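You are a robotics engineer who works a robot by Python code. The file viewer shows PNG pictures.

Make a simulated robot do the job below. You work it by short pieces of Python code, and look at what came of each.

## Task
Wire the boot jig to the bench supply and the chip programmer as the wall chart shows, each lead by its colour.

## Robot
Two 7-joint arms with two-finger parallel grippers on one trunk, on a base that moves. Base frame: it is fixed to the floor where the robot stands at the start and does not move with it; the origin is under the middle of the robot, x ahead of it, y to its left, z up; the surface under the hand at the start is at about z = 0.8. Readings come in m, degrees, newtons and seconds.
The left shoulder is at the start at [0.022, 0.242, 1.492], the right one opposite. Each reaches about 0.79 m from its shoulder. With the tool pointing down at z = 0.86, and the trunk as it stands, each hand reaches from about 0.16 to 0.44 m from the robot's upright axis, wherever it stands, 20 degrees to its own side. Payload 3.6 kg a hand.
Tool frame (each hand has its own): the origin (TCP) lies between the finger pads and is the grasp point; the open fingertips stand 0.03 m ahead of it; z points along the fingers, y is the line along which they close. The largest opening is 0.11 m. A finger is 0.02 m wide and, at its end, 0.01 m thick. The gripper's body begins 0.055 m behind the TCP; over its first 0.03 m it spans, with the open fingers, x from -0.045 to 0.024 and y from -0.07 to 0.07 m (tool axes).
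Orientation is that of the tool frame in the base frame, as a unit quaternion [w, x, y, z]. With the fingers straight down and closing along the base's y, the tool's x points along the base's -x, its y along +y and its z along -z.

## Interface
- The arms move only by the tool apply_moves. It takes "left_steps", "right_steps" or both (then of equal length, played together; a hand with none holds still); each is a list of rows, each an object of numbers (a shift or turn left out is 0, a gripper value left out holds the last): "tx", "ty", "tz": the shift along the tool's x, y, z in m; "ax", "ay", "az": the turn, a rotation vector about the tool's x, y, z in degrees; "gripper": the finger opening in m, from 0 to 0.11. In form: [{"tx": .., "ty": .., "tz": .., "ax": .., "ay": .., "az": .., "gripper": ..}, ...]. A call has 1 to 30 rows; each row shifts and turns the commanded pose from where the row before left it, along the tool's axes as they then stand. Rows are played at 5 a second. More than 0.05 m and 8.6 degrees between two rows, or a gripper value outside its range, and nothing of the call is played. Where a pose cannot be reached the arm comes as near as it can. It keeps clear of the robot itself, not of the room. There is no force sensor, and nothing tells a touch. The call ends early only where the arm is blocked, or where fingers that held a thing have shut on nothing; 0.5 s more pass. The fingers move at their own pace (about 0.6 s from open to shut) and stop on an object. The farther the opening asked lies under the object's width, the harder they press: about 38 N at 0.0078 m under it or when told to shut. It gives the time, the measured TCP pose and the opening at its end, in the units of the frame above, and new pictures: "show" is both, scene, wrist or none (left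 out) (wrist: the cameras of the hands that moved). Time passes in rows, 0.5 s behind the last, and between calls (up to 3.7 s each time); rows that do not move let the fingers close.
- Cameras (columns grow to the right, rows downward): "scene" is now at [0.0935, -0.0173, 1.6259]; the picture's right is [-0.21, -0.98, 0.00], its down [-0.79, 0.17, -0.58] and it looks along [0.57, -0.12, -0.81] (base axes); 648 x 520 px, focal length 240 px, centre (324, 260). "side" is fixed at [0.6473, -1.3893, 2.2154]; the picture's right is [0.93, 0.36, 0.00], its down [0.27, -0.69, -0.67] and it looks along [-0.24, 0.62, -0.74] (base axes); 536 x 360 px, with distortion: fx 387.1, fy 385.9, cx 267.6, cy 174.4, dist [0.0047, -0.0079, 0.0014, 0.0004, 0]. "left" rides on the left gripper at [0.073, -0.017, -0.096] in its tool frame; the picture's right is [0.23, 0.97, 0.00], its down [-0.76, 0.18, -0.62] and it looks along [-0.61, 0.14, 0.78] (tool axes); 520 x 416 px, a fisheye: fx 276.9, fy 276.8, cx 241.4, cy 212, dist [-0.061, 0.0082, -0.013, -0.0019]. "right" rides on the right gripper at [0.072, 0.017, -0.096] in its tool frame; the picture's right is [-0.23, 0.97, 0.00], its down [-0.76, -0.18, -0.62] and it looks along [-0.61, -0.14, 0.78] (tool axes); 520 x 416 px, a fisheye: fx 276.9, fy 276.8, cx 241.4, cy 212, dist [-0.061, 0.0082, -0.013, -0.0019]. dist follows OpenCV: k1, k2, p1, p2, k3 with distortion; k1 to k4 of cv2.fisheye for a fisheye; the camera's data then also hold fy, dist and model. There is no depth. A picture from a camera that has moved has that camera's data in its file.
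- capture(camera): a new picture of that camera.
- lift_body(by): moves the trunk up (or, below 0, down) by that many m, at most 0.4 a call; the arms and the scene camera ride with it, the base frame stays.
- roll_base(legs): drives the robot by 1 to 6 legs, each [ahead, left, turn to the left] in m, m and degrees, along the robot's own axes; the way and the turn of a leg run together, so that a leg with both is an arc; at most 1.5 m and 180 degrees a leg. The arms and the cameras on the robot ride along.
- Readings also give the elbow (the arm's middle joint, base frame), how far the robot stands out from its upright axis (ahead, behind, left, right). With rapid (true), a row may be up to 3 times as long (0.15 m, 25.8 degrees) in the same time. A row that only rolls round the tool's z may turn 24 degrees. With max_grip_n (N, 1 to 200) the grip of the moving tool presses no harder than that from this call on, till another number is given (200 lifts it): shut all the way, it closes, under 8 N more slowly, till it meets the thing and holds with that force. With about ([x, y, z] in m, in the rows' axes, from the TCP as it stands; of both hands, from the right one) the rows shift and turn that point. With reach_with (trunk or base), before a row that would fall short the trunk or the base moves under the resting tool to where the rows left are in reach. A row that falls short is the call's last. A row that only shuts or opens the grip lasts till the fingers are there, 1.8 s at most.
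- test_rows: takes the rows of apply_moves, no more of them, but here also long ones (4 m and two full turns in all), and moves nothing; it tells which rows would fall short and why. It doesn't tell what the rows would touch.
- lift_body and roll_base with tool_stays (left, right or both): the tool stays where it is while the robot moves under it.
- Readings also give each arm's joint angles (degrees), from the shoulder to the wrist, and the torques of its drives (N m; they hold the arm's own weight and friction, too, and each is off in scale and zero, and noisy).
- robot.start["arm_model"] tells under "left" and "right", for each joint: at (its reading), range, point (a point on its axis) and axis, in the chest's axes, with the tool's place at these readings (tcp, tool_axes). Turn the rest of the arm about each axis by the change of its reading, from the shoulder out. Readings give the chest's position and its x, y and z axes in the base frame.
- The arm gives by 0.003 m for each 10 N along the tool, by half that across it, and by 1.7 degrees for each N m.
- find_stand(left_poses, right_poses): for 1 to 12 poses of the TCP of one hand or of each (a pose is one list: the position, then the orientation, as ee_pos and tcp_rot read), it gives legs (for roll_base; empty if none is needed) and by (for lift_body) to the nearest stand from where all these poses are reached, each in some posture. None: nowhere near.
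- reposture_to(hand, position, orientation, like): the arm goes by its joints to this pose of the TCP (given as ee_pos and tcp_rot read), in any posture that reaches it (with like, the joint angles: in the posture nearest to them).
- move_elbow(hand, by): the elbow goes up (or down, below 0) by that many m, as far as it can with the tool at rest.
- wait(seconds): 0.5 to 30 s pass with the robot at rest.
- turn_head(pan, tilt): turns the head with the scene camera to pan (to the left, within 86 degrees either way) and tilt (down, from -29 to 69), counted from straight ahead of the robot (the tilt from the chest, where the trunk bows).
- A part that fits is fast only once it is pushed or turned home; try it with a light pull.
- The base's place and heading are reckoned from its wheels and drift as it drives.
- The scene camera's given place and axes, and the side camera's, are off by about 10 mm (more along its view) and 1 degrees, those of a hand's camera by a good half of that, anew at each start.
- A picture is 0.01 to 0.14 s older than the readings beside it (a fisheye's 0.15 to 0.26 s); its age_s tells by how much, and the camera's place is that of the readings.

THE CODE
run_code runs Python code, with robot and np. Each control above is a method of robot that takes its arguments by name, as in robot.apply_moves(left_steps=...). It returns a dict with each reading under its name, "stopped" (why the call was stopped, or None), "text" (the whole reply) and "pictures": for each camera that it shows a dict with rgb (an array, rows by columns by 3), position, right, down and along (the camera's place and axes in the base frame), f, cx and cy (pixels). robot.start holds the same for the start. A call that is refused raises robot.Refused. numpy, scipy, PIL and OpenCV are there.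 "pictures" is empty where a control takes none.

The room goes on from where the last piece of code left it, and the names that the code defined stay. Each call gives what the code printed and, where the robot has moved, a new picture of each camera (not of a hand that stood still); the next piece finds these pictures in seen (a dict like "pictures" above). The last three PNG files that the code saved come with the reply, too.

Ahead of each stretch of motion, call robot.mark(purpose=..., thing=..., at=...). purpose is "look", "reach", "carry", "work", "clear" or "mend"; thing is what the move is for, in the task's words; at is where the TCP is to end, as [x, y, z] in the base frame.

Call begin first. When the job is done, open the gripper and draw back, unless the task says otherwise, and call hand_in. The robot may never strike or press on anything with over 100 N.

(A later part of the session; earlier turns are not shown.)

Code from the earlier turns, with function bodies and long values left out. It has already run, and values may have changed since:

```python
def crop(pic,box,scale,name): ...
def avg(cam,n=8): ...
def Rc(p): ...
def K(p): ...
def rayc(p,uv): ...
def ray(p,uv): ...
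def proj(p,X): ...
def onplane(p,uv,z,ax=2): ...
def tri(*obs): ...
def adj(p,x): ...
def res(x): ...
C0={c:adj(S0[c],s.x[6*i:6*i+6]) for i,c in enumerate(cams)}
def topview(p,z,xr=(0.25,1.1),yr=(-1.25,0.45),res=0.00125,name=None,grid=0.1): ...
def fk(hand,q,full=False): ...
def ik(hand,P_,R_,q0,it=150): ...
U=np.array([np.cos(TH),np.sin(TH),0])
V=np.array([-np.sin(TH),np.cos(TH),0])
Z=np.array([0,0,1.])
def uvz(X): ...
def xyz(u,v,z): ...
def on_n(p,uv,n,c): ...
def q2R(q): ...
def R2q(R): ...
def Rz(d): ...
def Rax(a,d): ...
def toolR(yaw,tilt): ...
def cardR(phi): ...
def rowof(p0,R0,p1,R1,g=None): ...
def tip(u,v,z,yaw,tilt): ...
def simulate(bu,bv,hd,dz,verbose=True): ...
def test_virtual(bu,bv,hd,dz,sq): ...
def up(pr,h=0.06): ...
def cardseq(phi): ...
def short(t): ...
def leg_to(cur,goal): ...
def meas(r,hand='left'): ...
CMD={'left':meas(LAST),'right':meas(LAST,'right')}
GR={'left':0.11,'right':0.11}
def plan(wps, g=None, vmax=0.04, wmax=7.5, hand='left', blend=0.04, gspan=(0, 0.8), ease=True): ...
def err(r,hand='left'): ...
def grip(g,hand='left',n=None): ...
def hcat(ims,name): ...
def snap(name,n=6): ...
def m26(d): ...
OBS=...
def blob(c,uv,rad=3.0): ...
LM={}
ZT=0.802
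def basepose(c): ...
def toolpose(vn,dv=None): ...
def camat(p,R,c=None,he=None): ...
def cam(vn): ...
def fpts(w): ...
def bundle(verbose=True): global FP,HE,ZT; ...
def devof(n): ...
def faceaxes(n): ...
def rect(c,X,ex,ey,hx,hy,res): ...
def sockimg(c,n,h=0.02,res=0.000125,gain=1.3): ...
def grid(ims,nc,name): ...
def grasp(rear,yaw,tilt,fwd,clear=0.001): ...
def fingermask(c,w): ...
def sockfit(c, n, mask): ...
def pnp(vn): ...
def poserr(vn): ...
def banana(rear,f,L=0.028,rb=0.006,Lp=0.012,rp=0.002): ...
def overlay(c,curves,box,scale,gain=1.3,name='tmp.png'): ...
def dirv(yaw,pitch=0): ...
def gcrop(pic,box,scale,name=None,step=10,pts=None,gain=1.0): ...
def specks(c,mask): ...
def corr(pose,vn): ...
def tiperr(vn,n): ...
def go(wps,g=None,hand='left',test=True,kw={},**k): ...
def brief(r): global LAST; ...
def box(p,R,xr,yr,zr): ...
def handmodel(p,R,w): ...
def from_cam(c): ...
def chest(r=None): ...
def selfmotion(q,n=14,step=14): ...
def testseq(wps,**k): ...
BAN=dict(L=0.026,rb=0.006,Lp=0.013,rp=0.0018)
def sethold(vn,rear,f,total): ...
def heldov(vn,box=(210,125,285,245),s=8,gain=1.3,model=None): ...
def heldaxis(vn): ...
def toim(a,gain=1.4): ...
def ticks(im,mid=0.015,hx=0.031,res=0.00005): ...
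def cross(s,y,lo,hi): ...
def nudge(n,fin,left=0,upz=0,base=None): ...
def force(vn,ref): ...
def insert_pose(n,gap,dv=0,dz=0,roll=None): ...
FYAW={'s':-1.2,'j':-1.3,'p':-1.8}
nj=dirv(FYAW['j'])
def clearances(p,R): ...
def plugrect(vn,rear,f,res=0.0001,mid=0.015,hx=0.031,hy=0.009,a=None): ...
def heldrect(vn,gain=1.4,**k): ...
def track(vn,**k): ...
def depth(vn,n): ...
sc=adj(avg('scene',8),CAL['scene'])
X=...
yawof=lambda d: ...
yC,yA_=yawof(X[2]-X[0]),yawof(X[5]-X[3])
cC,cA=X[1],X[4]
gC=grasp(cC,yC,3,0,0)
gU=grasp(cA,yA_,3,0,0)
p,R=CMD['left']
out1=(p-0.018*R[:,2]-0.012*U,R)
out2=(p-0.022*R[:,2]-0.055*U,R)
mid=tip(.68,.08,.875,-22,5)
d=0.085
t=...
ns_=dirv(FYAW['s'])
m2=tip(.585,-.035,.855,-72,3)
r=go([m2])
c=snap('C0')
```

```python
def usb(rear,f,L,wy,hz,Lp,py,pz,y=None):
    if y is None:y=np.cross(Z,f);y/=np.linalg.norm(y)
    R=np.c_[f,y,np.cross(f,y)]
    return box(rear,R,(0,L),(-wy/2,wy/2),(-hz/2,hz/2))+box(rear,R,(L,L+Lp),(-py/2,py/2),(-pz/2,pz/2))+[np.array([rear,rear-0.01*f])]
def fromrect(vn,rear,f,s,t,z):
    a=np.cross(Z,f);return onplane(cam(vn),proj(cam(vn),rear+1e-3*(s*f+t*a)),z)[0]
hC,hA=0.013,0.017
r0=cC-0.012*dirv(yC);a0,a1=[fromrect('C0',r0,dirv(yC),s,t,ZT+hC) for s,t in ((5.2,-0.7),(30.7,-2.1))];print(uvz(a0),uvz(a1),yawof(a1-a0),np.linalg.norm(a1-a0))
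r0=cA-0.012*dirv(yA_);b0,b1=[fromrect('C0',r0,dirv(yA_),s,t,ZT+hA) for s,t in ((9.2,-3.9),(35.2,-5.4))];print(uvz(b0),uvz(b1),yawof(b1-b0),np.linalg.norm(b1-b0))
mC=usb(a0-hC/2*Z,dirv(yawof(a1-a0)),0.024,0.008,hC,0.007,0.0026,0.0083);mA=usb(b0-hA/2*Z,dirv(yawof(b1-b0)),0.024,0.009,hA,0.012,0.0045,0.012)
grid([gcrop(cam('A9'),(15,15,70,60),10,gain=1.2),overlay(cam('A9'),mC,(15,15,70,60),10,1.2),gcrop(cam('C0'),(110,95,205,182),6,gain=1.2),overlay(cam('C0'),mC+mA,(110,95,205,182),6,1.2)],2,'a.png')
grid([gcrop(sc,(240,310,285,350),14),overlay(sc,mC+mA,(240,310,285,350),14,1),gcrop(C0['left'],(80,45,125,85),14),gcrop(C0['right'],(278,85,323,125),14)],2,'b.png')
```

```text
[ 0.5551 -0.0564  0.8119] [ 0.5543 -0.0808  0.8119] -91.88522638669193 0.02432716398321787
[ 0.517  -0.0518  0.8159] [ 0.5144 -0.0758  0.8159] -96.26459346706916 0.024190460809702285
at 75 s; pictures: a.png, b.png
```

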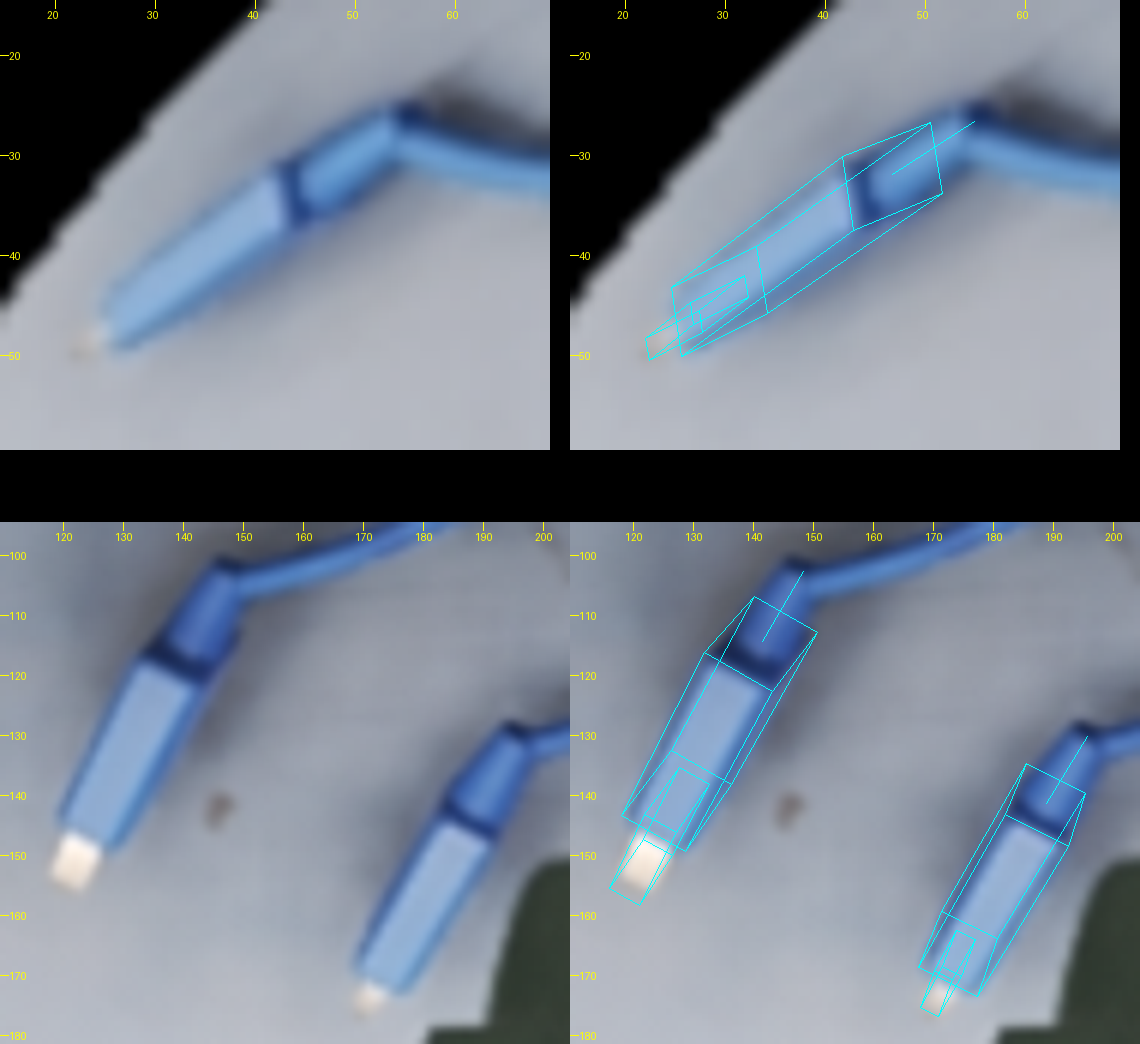

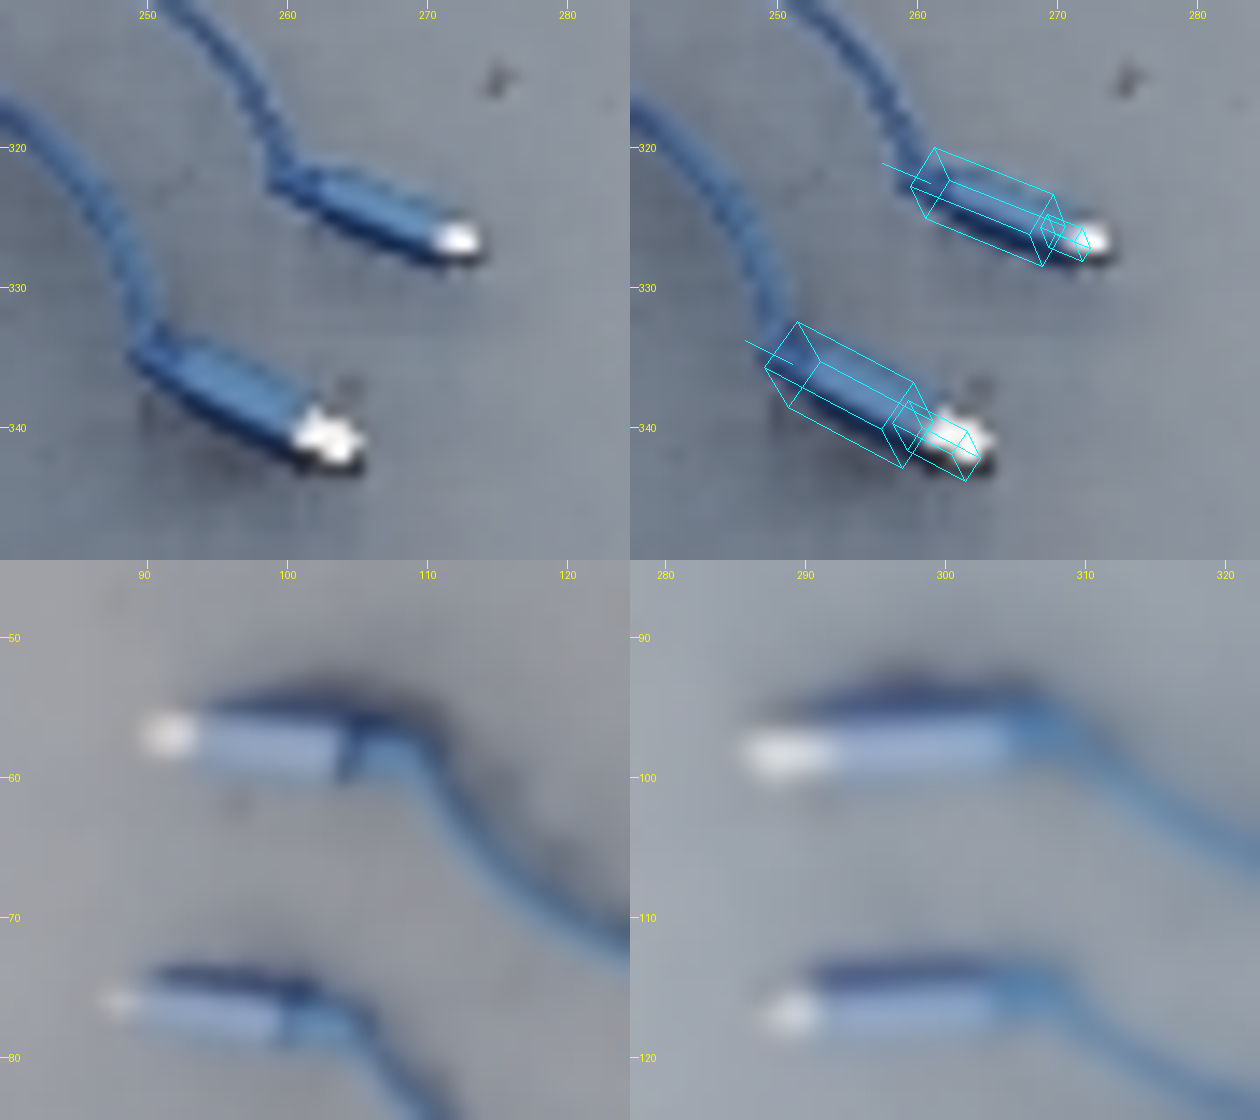

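```python
yC=yawof(a1-a0);cC=(a0+a1)/2;cC[2]=ZT
def beside(cen,yaw,y,z,tilt=1.0):
    R=toolR(yaw,tilt);t=cen+1e-3*y*dirv(yaw+90);t[2]=ZT+0.001+z*1e-3;return t-0.03*R[:,2],R
w=[beside(cC,yC,19,17),beside(cC,yC,17,8.5),beside(cC,yC,14,8.5),beside(cC,yC,6,11.3),beside(cC,yC,-10,14),beside(cC,yC,-10,-1),beside(cC,yC,-10,40),tip(.74,-.024,.839,-1.3,1),tip(.79,-.024,.839,-1.3,1)]
t=testseq(w);print(t);assert 'every' in t
robot.mark(purpose='reach',thing='blue lead, small plug',at=w[2][0].tolist())
r=go([w[0]],0.0,vmax=0.025);c=snap('C1');track('C1');print(uvz(poserr('C1')[0])*1e3)
KEEP=['st1','st2','st3','preB','preB2','B2','B3','B9','preA','A2b','A8','A9','C0','C1']
ALLOBS=dict(OBS)
def rebundle(keep):
    global OBS
    full=OBS;OBS={k:full[k] for k in keep if k in full}
    try:bundle()
    finally:OBS=full
    seen_={n for k in keep if k in full for n in full[k]}
    for n in list(LM):
        if n not in seen_ and n.startswith('t_'):
            vs=[v for v in OBS if n in OBS[v]]
            if vs:LM[n]=np.mean([onplane(cam(v),OBS[v][n],ZT)[0] for v in vs],0)
    for v in OBS:
        if v not in keep:pnp(v)
rebundle(KEEP)
hcat([gcrop(cam('C1'),(110,110,250,215),5,gain=1.2),overlay(cam('C1'),mC+mA,(110,110,250,215),5,1.2)],'a.png')
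gcrop(c,(0,0,520,300),2.6,'b.png',20,list(OBS.get('C1',{}).values()))
```

```text
every row is in reach
t 76.9 stopped None w 0.0 q [-28.2, 70.1, -20.6, 121.8, 60.0, -68.7, 0.2] tau [2.63, 8.49, 3.39, 2.39, 0.11, -0.08, 0.25] elbow [0.49 0.16 1.2 ]
  rows 5 tcp uvz [ 0.5699 -0.0685  0.8478] err mm/deg [-3.7751  0.2394  0.8887] [-0.4548 -0.2371 -0.431 ]
C1 tracked 18 ['card']
[-1.3099  0.0918  1.1135]
HE mm [-1.0802  0.8217  0.0601] +- [0.156  0.1809 0.3578] deg [-0.2849  0.4689  0.0109] ZT 0.7994 +- 0.0005 FP [0.0096 0.001 ]
finger rms 0.23399981944825285
A8 12 [ 0.3  0.6 -0.8] [ 0.08 -0.01 -0.12] rms 0.13 {}
A9 20 [ 0.5  0.4 -0.3] [-0.   -0.07  0.04] rms 0.11 {}
C0 18 [-0.3  0.4 -0.3] [ 0.01 -0.09 -0.09] rms 0.12 {}
C1 18 [1.5 0.1 0.3] [0.05 0.13 0.46] rms 0.10 {}
{'sRed': [0.7984, 0.1814, 0.8393], 'sGrn': [0.7994, 0.2265, 0.8393], 'sBlk': [0.8004, 0.2716, 0.8394], 'jRed': [0.7958, 0.0807, 0.8394], 'jBlk': [0.7948, 0.0359, 0.8394], 'data': [0.7935, -0.0243, 0.8394], 'card': [0.7909, -0.1385, 0.8395], 'phone': [0.7893, -0.1904, 0.8394]}
at 77 s; pictures: scene, left, side, a.png, b.png
```

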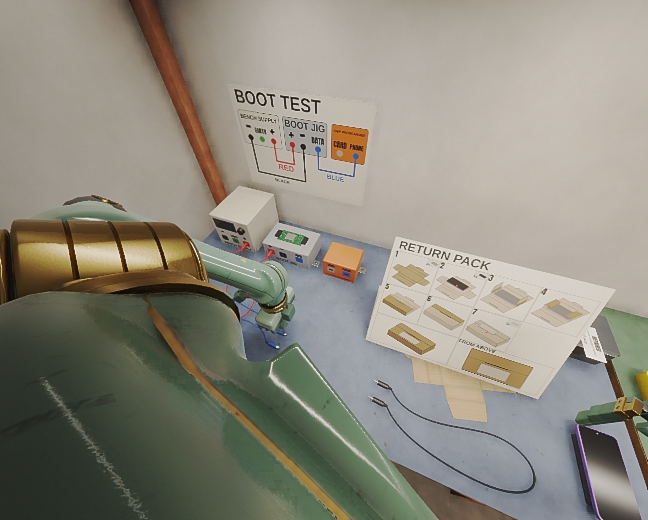

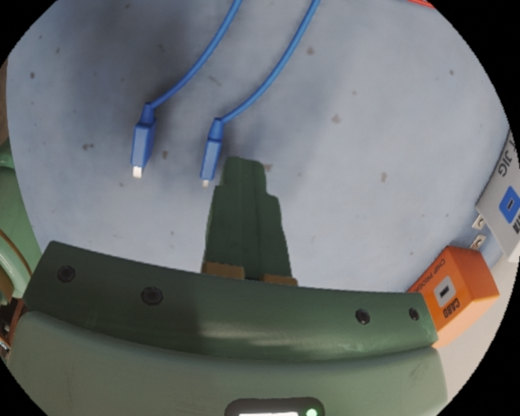

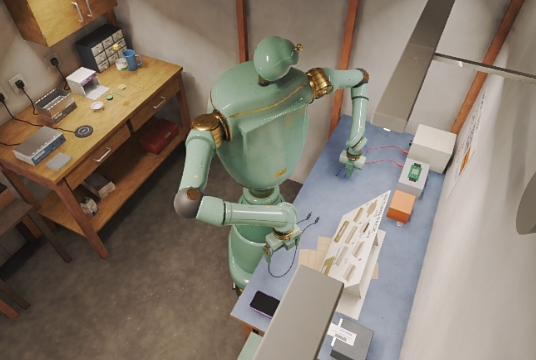

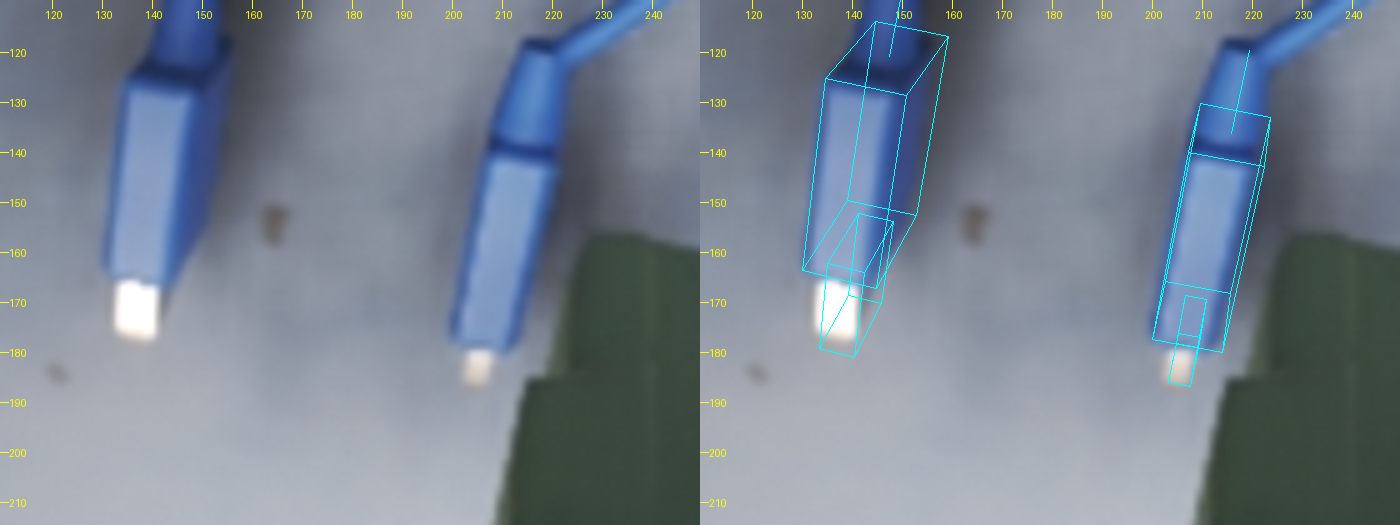

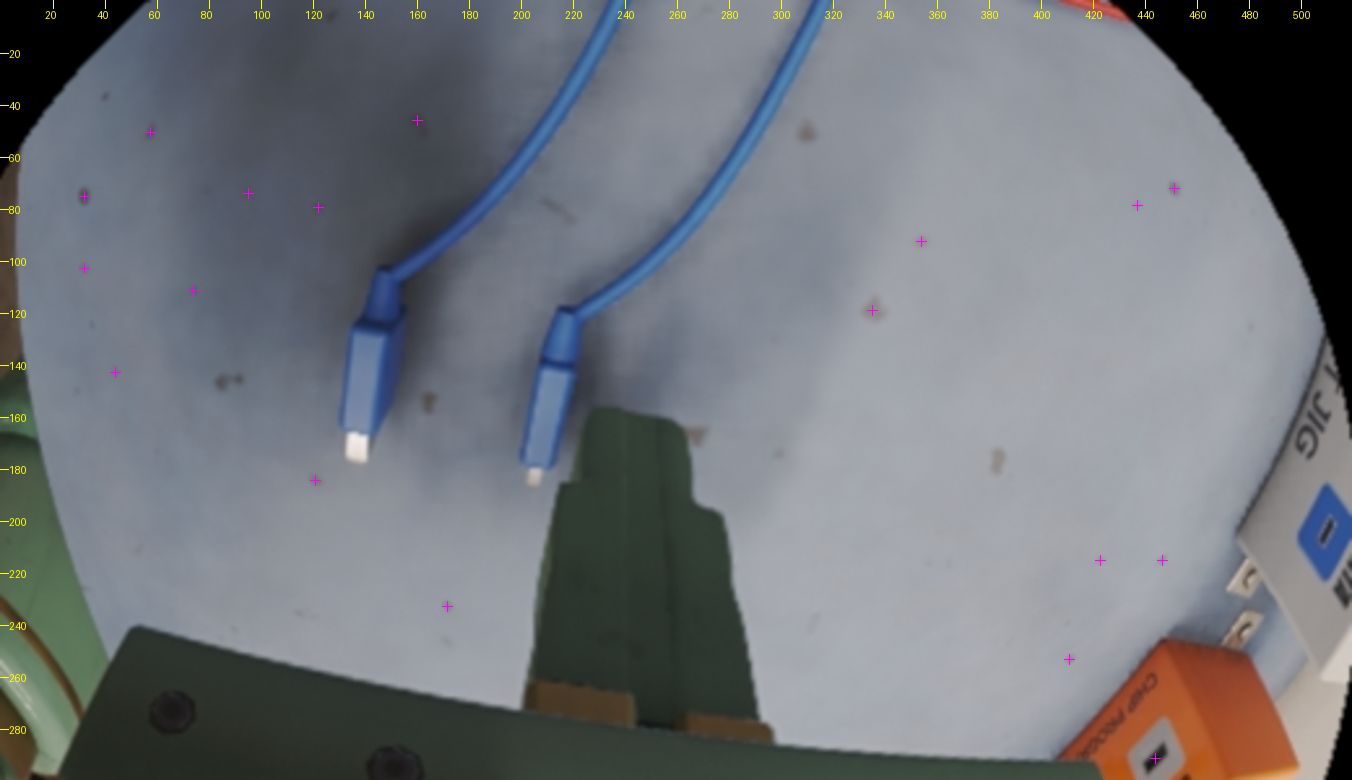

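```python
c=snap('C1b');track('C1b');print(uvz(poserr('C1b')[0])*1e3,np.degrees(poserr('C1b')[1]))
X=onplane(cam('C1'),[(214.2,141),(206.6,179.3)],ZT+0.013);cC=X.mean(0);yC=yawof(X[1]-X[0]);print(uvz(cC),yC)
def beside(cen,yaw,y,z,tilt=1.0):
    R=toolR(yaw,tilt);t=cen+1e-3*y*dirv(yaw+90);t[2]=ZT+0.0005+z*1e-3;return t-0.03*R[:,2],R
arc=[(17,8.5),(14,8.5),(10,10.4),(6,11.0),(2.5,10.8)]
robot.mark(purpose='work',thing='blue lead, small plug: tip it flat',at=beside(cC,yC,*arc[-1])[0].tolist())
r=go([corr(beside(cC,yC,*a),'C1b') for a in arc],vmax=0.003,blend=0.001);c=snap('C2');track('C2')
gcrop(c,(110,50,350,240),5.5,'a.png',10,gain=1.2)
sc=avg('scene',4);gcrop(sc,(230,290,310,360),12,'b.png')
```

```text
C1b tracked 24 ['card']
[-2.2951 -0.2816  1.4983] [-0.3987 -0.1153  0.1301]
[ 0.5545 -0.0683  0.8124] -91.44542448489086
t 79.5 stopped None w 0.0 q [-29.4, 68.8, -21.6, 122.2, 57.2, -68.8, 1.6] tau [2.87, 7.22, 2.77, 2.14, 0.11, -0.18, 0.15] elbow [0.48 0.16 1.2 ]
  rows 11 tcp uvz [ 0.5569 -0.0676  0.8411] err mm/deg [-2.3523 -0.066   1.8558] [-0.3612 -0.2073 -0.5808]
C2 tracked 19 ['card']
at 80 s; pictures: scene, left, side, a.png, b.png
```

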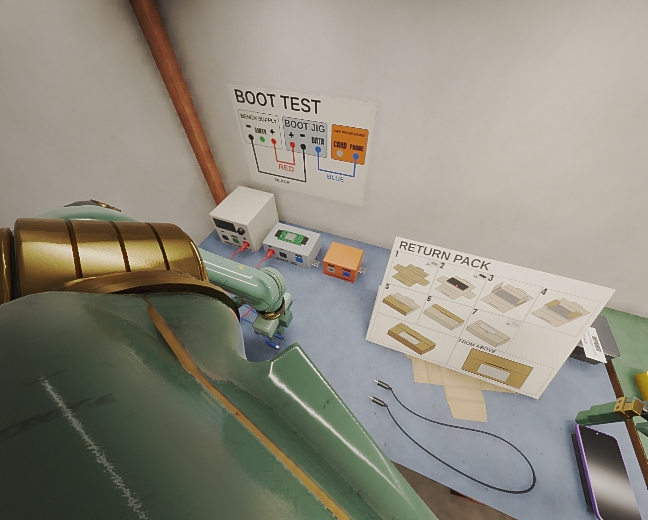

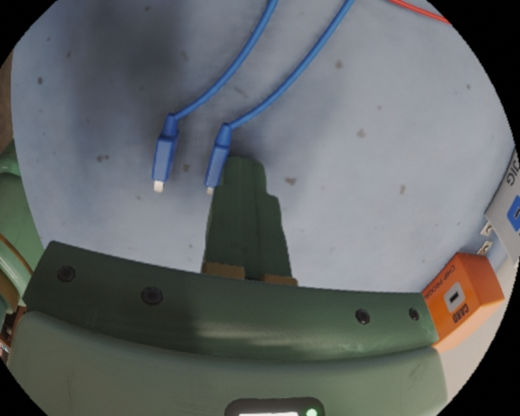

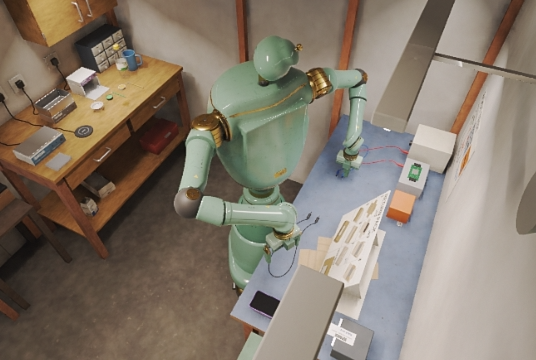

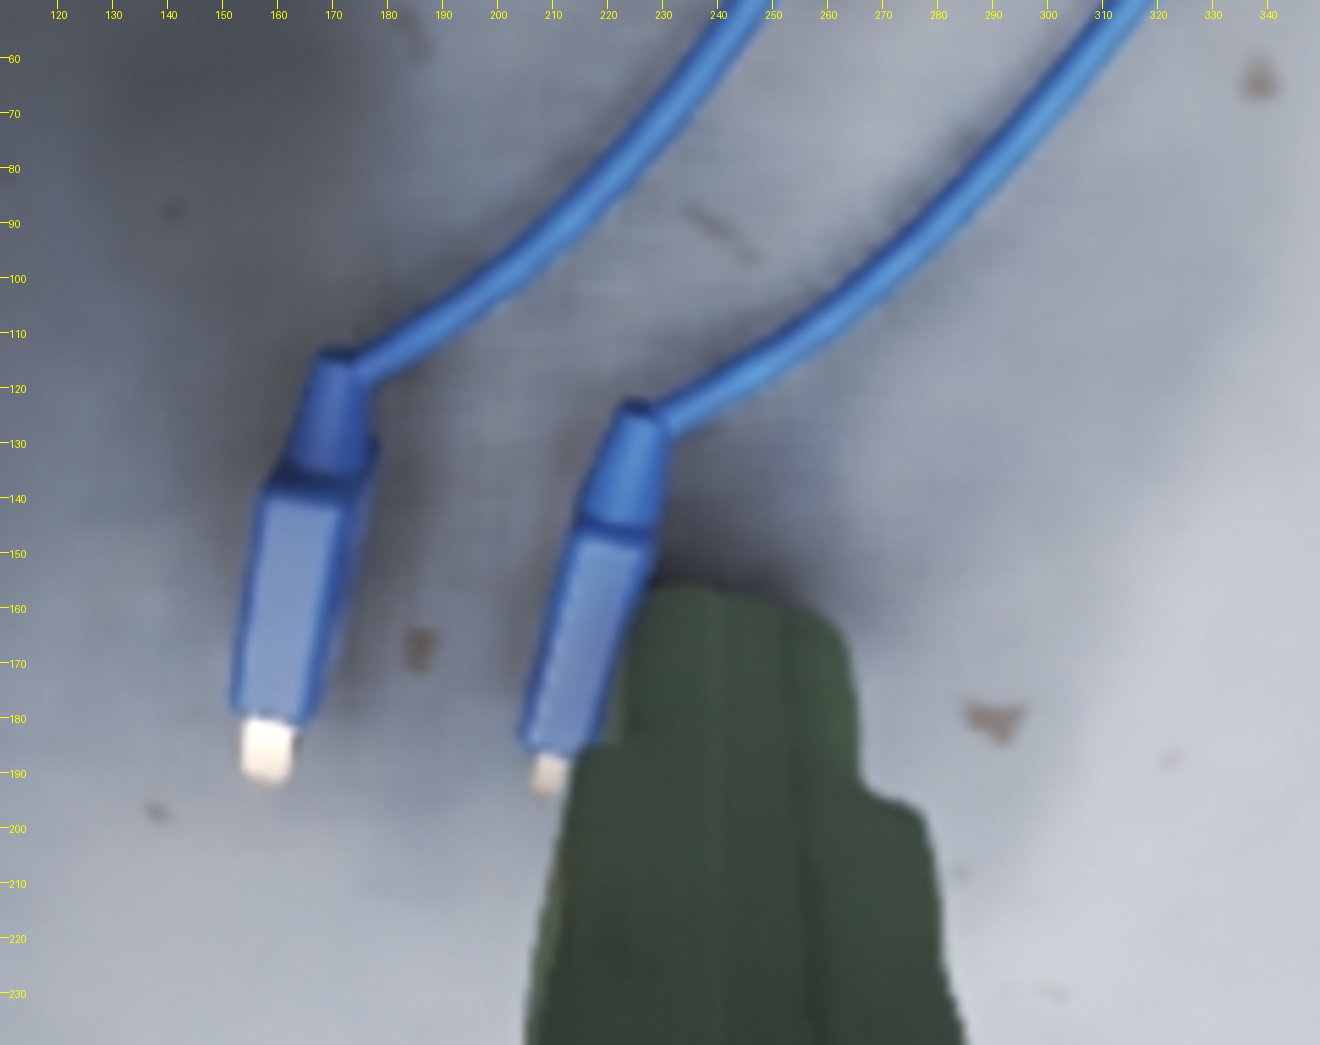

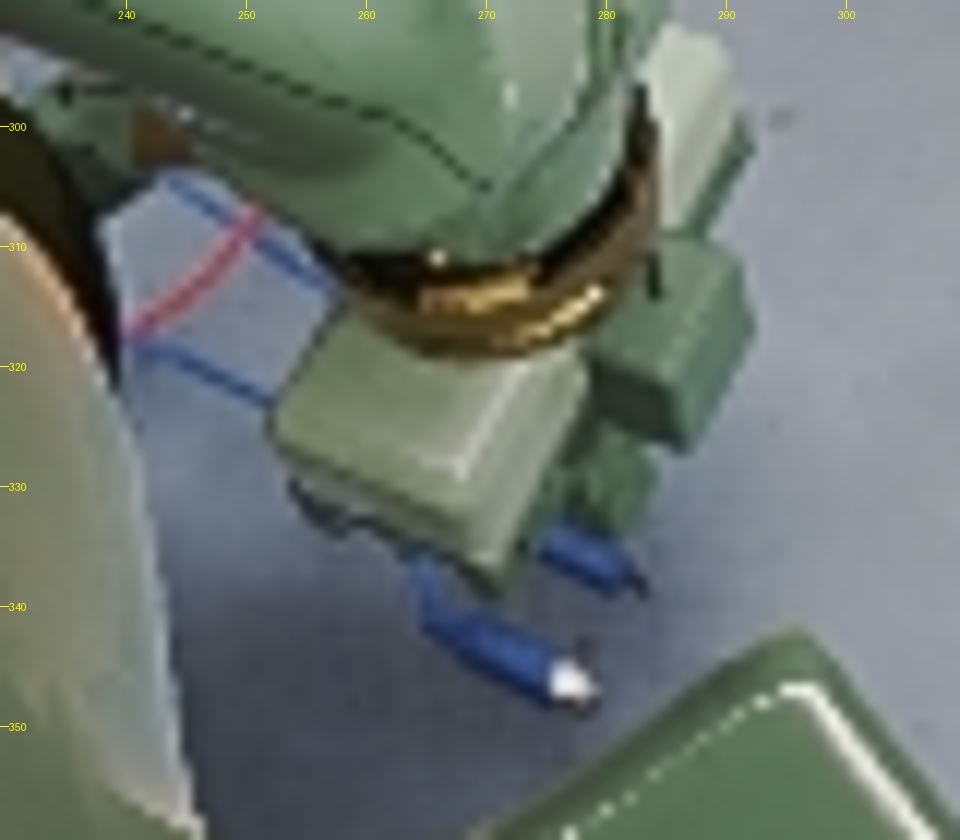

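```python
X=onplane(cam('C2'),[(221.2,146.7),(210.8,186.3)],ZT+0.013);yC=yawof(X[1]-X[0]);rearC=X[0]-0.0065*Z;print(uvz(X),yC,np.linalg.norm(X[1]-X[0]))
XA=onplane(cam('C2'),[(165.2,138.8),(159,180.3)],ZT+0.017);print(uvz(XA),yawof(XA[1]-XA[0]))
for nm,ob in dict(Ar=[('C0',(137.6,119.4)),('C1',(142.2,126.8)),('C2',(165.2,138.8))],Af=[('C0',(123.8,146.6)),('C1',(137.3,165.6)),('C2',(159,180.3))],Cr=[('C0',(187.4,145.8)),('C1',(214.2,141)),('A9',(42.6,33.7))]).items():
    X_,e=tri(*[(cam(v),np.array(u)) for v,u in ob]);print(nm,uvz(X_),X_[2]-ZT,e)
gC=grasp(rearC,yC,1,0.003,0.0012)
CMD['right']=meas(LAST,'right');print(uvz(CMD['right'][0]),LAST['right_joint angles'])
def station(u,v,z,yaw,tilt,dep=0.006):
    RL=toolR(yaw,tilt);f=-RL[:,0];c0=xyz(u,v,z)            # c0: plug axis at the middle of the left pads
    L=(c0-(0.03-dep)*RL[:,2],RL)
    RR=np.c_[np.cross(RL[:,1],-f),RL[:,1],-f]
    return L,(c0+(0.013+0.03)*f,RR)
def back(P_,d): return P_[0]-d*P_[1][:,2],P_[1]
def spin(P_,a): return P_[0],P_[1]@Rz(a)
def test2(wl,wr):
    out={}
    for h,wp in (('left',wl),('right',wr)):
        p,R=CMD[h];rows=[]
        for P1,R1 in wp:rows.append(rowof(p,R,P1,R1));p,R=P1,R1
        out[h+'_steps']=rows
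    out['left_steps'][0]['gripper']=0.02;out['right_steps'][0]['gripper']=0.02
    return robot.test_rows(**out)['text'].replace(' (1 is at the shoulder)','')
for st in [(.55,-.12,.88,-90,45),(.55,-.11,.87,-90,50),(.55,-.12,.88,-100,45),(.54,-.13,.89,-90,40)]:
    SL,SR=station(*st)
    wl=[up(gC,0.016),gC,up(gC,0.03),SL,SL,SL,SL,tip(.68,-.03,.87,-30,10),tip(.78,-.024,.839,-1.3,1)]
    wr=[CMD['right']]*3+[back(SR,0.04),SR,spin(SR,90),back(spin(SR,90),0.06),back(SR,0.09),back(SR,0.09)]
    print(st,test2(wl,wr)[:330])
```

```text
[[ 0.5441 -0.0528  0.8124]
 [ 0.5423 -0.0773  0.8124]] -94.16425130185704 0.024536741734729865
[[ 0.5167 -0.0509  0.8164]
 [ 0.5145 -0.0755  0.8164]] -95.00003626197763
Ar [ 0.516  -0.0527  0.8136] 0.014132014940698934 [array([ 0.3, -0.3]), array([-0.1, -0.3]), array([-0.2,  0.8])]
Af [ 0.5136 -0.0773  0.8136] 0.014196660826837904 [array([0.2, 0.2]), array([0.1, 0.1]), array([-0.4, -0.3])]
Cr [ 0.5545 -0.0561  0.8125] 0.013010990447790416 [array([0.3, 0. ]), array([-0.5,  0. ]), array([-0. ,  0.1])]
[ 0.4905 -0.6905  1.041 ] [97.3, 42.9, -110.9, 107.3, -117.3, 85.2, -140.5]
(0.55, -0.12, 0.88, -90, 45) right hand would fall short: row 5, 6 (row 5: the arm would meet the robot's body; short by 0.01 m and 0.0 degrees; another posture of the arm reaches the last pose; with reach_with the robot looks for a place from which the rows are in reach)
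(0.55, -0.11, 0.87, -90, 50) right hand would fall short: row 5, 6 (row 5: joint 2 at its end; short by 0.031 m and 0.0 degrees; another posture of the arm reaches the last pose; with reach_with the robot looks for a place from which the rows are in reach)
(0.55, -0.12, 0.88, -100, 45) every row is in reach
(0.54, -0.13, 0.89, -90, 40) every row is in reach
at 80 s; pictures: scene, side
```

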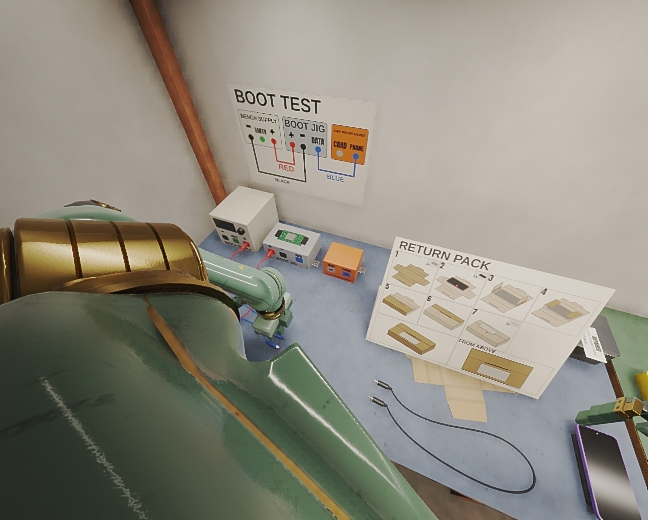

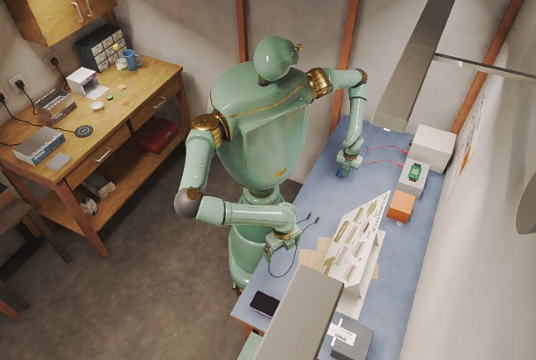

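```python
for st in [(.54,-.14,.885,-100,42),(.555,-.125,.875,-100,42),(.53,-.155,.895,-100,42)]:
    SL,SR=station(*st)
    wl=[up(gC,0.016),gC,up(gC,0.03),SL,SL,SL,SL,tip(.68,-.03,.87,-30,10),tip(.78,-.024,.839,-1.3,1)]
    wr=[CMD['right']]*3+[back(SR,0.04),SR,spin(SR,90),back(spin(SR,90),0.06),back(SR,0.09),back(SR,0.09)]
    print(st,test2(wl,wr)[:200])
robot.mark(purpose='reach',thing='blue lead, small plug',at=gC[0].tolist())
r=go([up(CMD['left'],0.008),corr(up(gC,0.018),'C2')],0.018,vmax=0.01,blend=0.004,gspan=(0.4,0.8));c=snap('C3');track('C3');print(uvz(toolpose('C3')[0]-gC[0])*1e3)
USBC=dict(L=0.0243,wy=0.008,hz=0.013,Lp=0.007,py=0.0026,pz=0.0083)
overlay(cam('C3'),usb(rearC,dirv(yC),**USBC),(160,100,300,215),8,1.2,name='a.png')
```

```text
(0.54, -0.14, 0.885, -100, 42) every row is in reach
(0.555, -0.125, 0.875, -100, 42) every row is in reach
(0.53, -0.155, 0.895, -100, 42) every row is in reach
t 80.9 stopped None w 0.0178 q [-34.9, 73.4, -20.0, 124.8, 54.6, -64.2, 2.4] tau [2.2, 7.7, 2.54, 2.37, 0.13, -0.17, 0.19] elbow [0.49 0.16 1.22]
  rows 5 tcp uvz [ 0.5437 -0.0563  0.8486] err mm/deg [-2.746  -0.6872  1.2656] [-0.5672 -0.1851 -0.2366]
C3 tracked 21 ['card']
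[ 0.4407 -1.3517 17.5335]
at 81 s; pictures: scene, left, side, a.png
```

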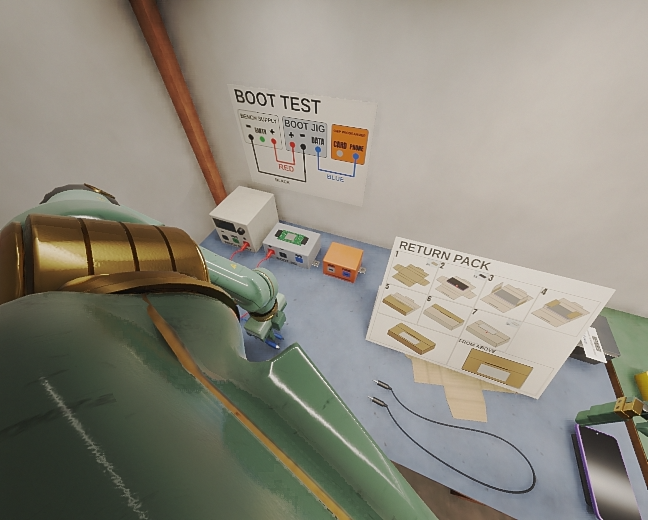

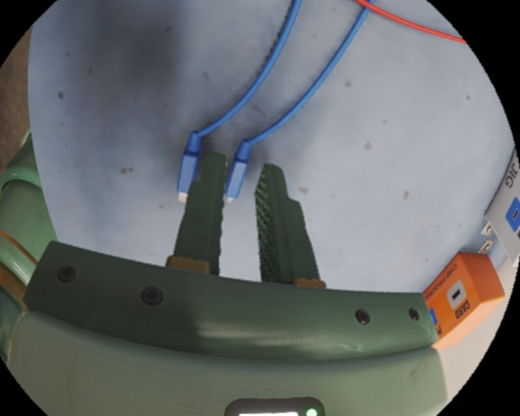

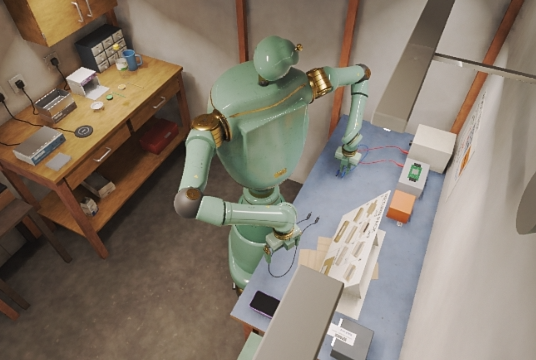

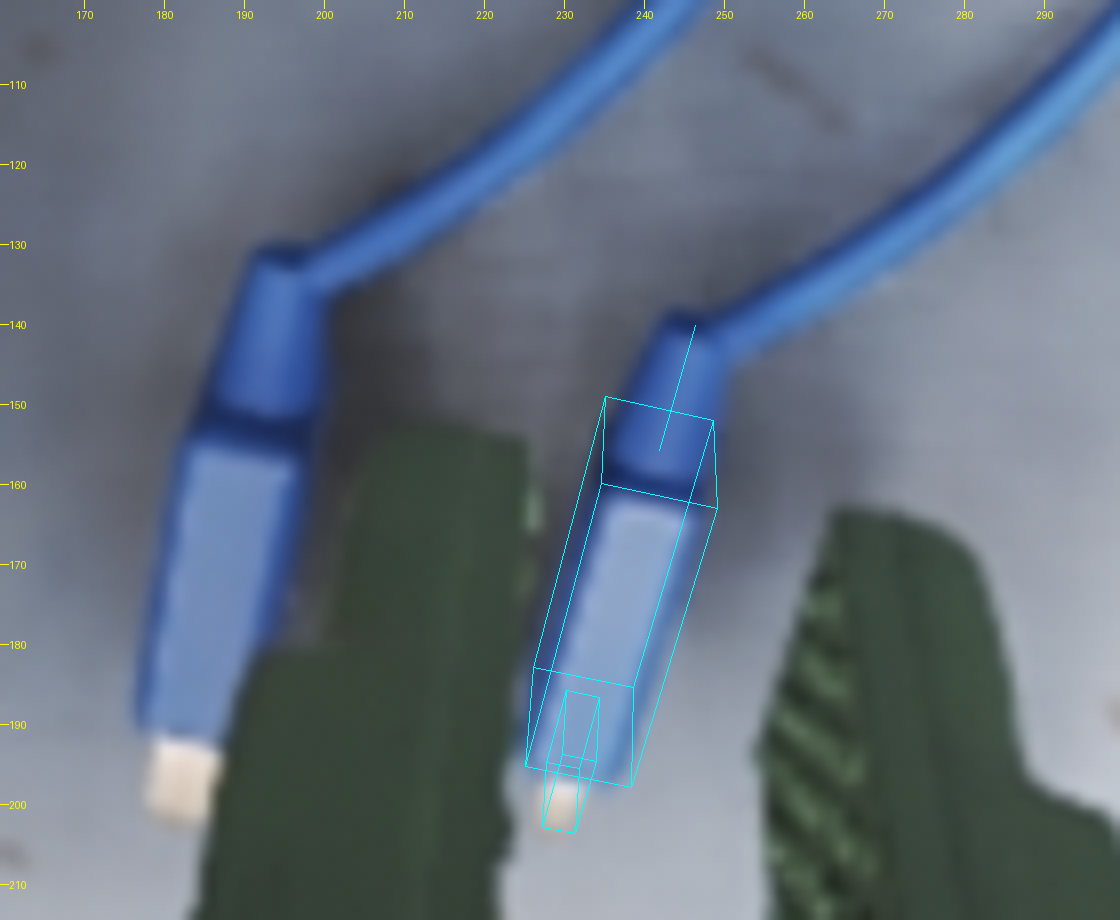

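```python
r=go([corr(gC,'C3')],vmax=0.012);c=snap('atC');track('atC');d=toolpose('atC')[0]-gC[0];print('off grasp',uvz(d)*1e3)
assert abs(d[2])<0.0025 and np.hypot(*d[:2])<0.003
r=grip(0.0);c=snap('gripC');track('gripC');sethold('gripC',rearC,dirv(yC),0.0313)
assert 0.004<r['left_width']<0.009
def go2(wl,wr,gl=None,gr=None,kl={},kr={},dl=0,dr=0):
    rl,pl=plan(wl,gl,hand='left',**kl);rr,pr=plan(wr,gr,hand='right',**kr)
    rl=[{'tx':0.0}]*dl+rl;rr=[{'tx':0.0}]*dr+rr
    n=max(len(rl),len(rr));rl=rl+[{'tx':0.0}]*(n-len(rl));rr=rr+[{'tx':0.0}]*(n-len(rr))
    t=robot.test_rows(left_steps=rl,right_steps=rr)['text']
    if 'every row is in reach' not in t: raise RuntimeError('not played: '+t)
    r=robot.apply_moves(left_steps=rl,right_steps=rr);CMD['left']=pl[-1];CMD['right']=pr[-1]
    if gl is not None:GR['left']=gl
    if gr is not None:GR['right']=gr
    brief(r);print('  rows',n,'L err',*err(r),'R err',*err(r,'right'),r['right_width'],r['right_joint angles'])
    if r.get('stopped'):
        CMD['left']=meas(r);CMD['right']=meas(r,'right');raise RuntimeError(r['stopped'])
    return r
SL,SR=station(.545,-.135,.882,-100,42)
robot.mark(purpose='carry',thing='blue lead, small plug: to the other hand to turn it flat',at=SL[0].tolist())
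r=go2([up(CMD['left'],0.03),SL],[back(SR,0.09),back(SR,0.028)],gr=0.022,kl=dict(vmax=0.015,wmax=5,blend=0.015),kr=dict(vmax=0.045))
c=snap('H1');track('H1')
RP={}
def rsnap(name):
    c=avg('right',6);c['name']=name;c['meas']=meas(LAST,'right');c['cmd']=CMD['right'];c['w']=LAST['right_width'];RP[name]=c;return c
cr=rsnap('H1')
hcat([gcrop(c,(170,110,310,290),5,gain=1.3),gcrop(cr,(170,60,310,240),5,gain=1.3)],'a.png')
```

```text
t 81.8 stopped None w 0.0178 q [-32.9, 69.7, -22.1, 121.5, 53.0, -64.3, -0.6] tau [1.88, 7.52, 2.35, 2.24, 0.08, -0.07, 0.24] elbow [0.47 0.16 1.2 ]
  rows 3 tcp uvz [ 0.5442 -0.0541  0.8314] err mm/deg [-1.7872  0.1132  1.5991] [-0.534  -0.275  -0.3893]
atC tracked 20 ['card']
off grasp [-0.0746  0.6768  2.5832]
Traceback (most recent call last):
  File "code62", line 3, in <module>
    assert abs(d[2])<0.0025 and np.hypot(*d[:2])<0.003
           ^^^^^^^^^^^^^^^^^^^^^^^^^^^^^^^^^^^^^^^^^^^
AssertionError
at 82 s; pictures: scene, left, side
```

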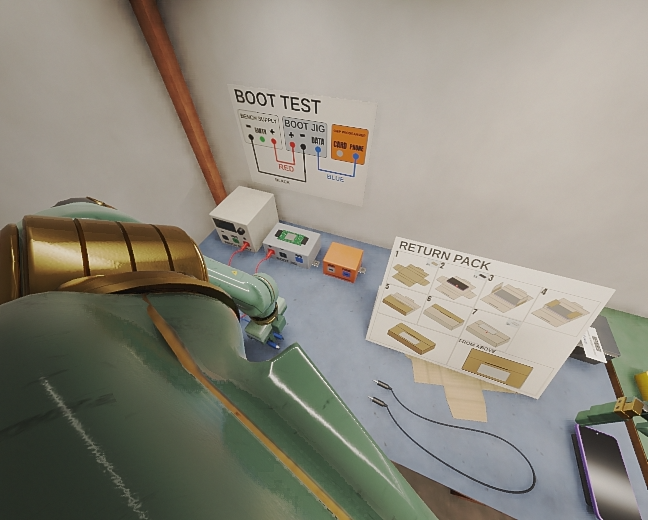

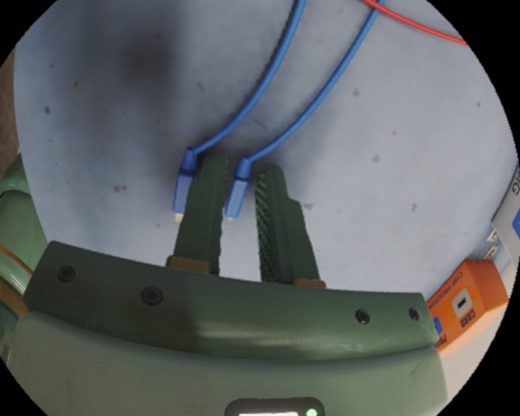

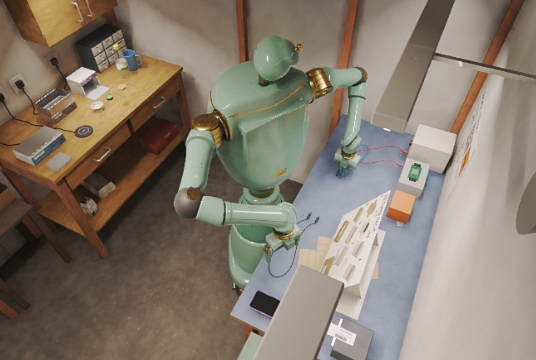

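```python
def sink_and_grip(dz):
    P1=up(CMD['left'],-dz);r=robot.apply_moves(left_steps=[rowof(*CMD['left'],*P1),{'gripper':0.0}]);CMD['left']=P1;GR['left']=0.0;brief(r);return r
r=sink_and_grip(0.002);c=snap('gripC');track('gripC');sethold('gripC',rearC,dirv(yC),0.0313)
assert 0.004<r['left_width']<0.009
def go2(wl,wr,gl=None,gr=None,kl={},kr={},dl=0,dr=0):
    rl,pl=plan(wl,gl,hand='left',**kl);rr,pr=plan(wr,gr,hand='right',**kr)
    rl=[{'tx':0.0}]*dl+rl;rr=[{'tx':0.0}]*dr+rr
    n=max(len(rl),len(rr));rl=rl+[{'tx':0.0}]*(n-len(rl));rr=rr+[{'tx':0.0}]*(n-len(rr))
    t=robot.test_rows(left_steps=rl,right_steps=rr)['text']
    if 'every row is in reach' not in t: raise RuntimeError('not played: '+t)
    r=robot.apply_moves(left_steps=rl,right_steps=rr);CMD['left']=pl[-1];CMD['right']=pr[-1]
    if gl is not None:GR['left']=gl
    if gr is not None:GR['right']=gr
    brief(r);print('  rows',n,'L err',*err(r),'R err',*err(r,'right'),r['right_width'],r['right_joint angles'])
    if r.get('stopped'):
        CMD['left']=meas(r);CMD['right']=meas(r,'right');raise RuntimeError(r['stopped'])
    return r
SL,SR=station(.545,-.135,.882,-100,42)
robot.mark(purpose='carry',thing='blue lead, small plug: to the other hand to turn it flat',at=SL[0].tolist())
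r=go2([up(CMD['left'],0.03),SL],[back(SR,0.09),back(SR,0.028)],gr=0.022,kl=dict(vmax=0.015,wmax=5,blend=0.015),kr=dict(vmax=0.045))
c=snap('H1');track('H1')
RP={}
def rsnap(name):
    c=avg('right',6);c['name']=name;c['meas']=meas(LAST,'right');c['cmd']=CMD['right'];c['w']=LAST['right_width'];RP[name]=c;return c
cr=rsnap('H1')
hcat([gcrop(c,(170,110,310,290),5,gain=1.3),gcrop(cr,(170,60,310,240),5,gain=1.3)],'a.png')
```

```text
t 82.8 stopped None w 0.0071 q [-32.1, 69.2, -22.5, 121.2, 53.5, -65.1, -0.7] tau [2.51, 7.3, 2.66, 2.57, 0.08, 0.03, 0.23] elbow [0.47 0.16 1.2 ]
gripC tracked 22 ['card']
in hand before centring [0.0017 0.0003 0.0236] [-0.9999  0.0073  0.0136]
t 86.3 stopped None w 0.0071 q [-65.5, 101.5, -6.8, 119.3, 38.7, 16.2, -13.2] tau [4.48, 3.76, 1.14, 0.81, 0.19, 0.48, 0.13] elbow [0.58 0.12 1.31]
  rows 15 L err [-1.8884  0.8816  1.7645] [-0.2349 -0.3348 -0.2845] R err [-0.4522  2.8197  0.7917] [ 0.1614  0.118  -0.1663] 0.0218 [45.4, -9.6, -90.8, 78.1, -128.6, 51.1, -44.2]
H1 tracked 8 ['phone']
at 86 s; pictures: scene, right, left, side, a.png
```

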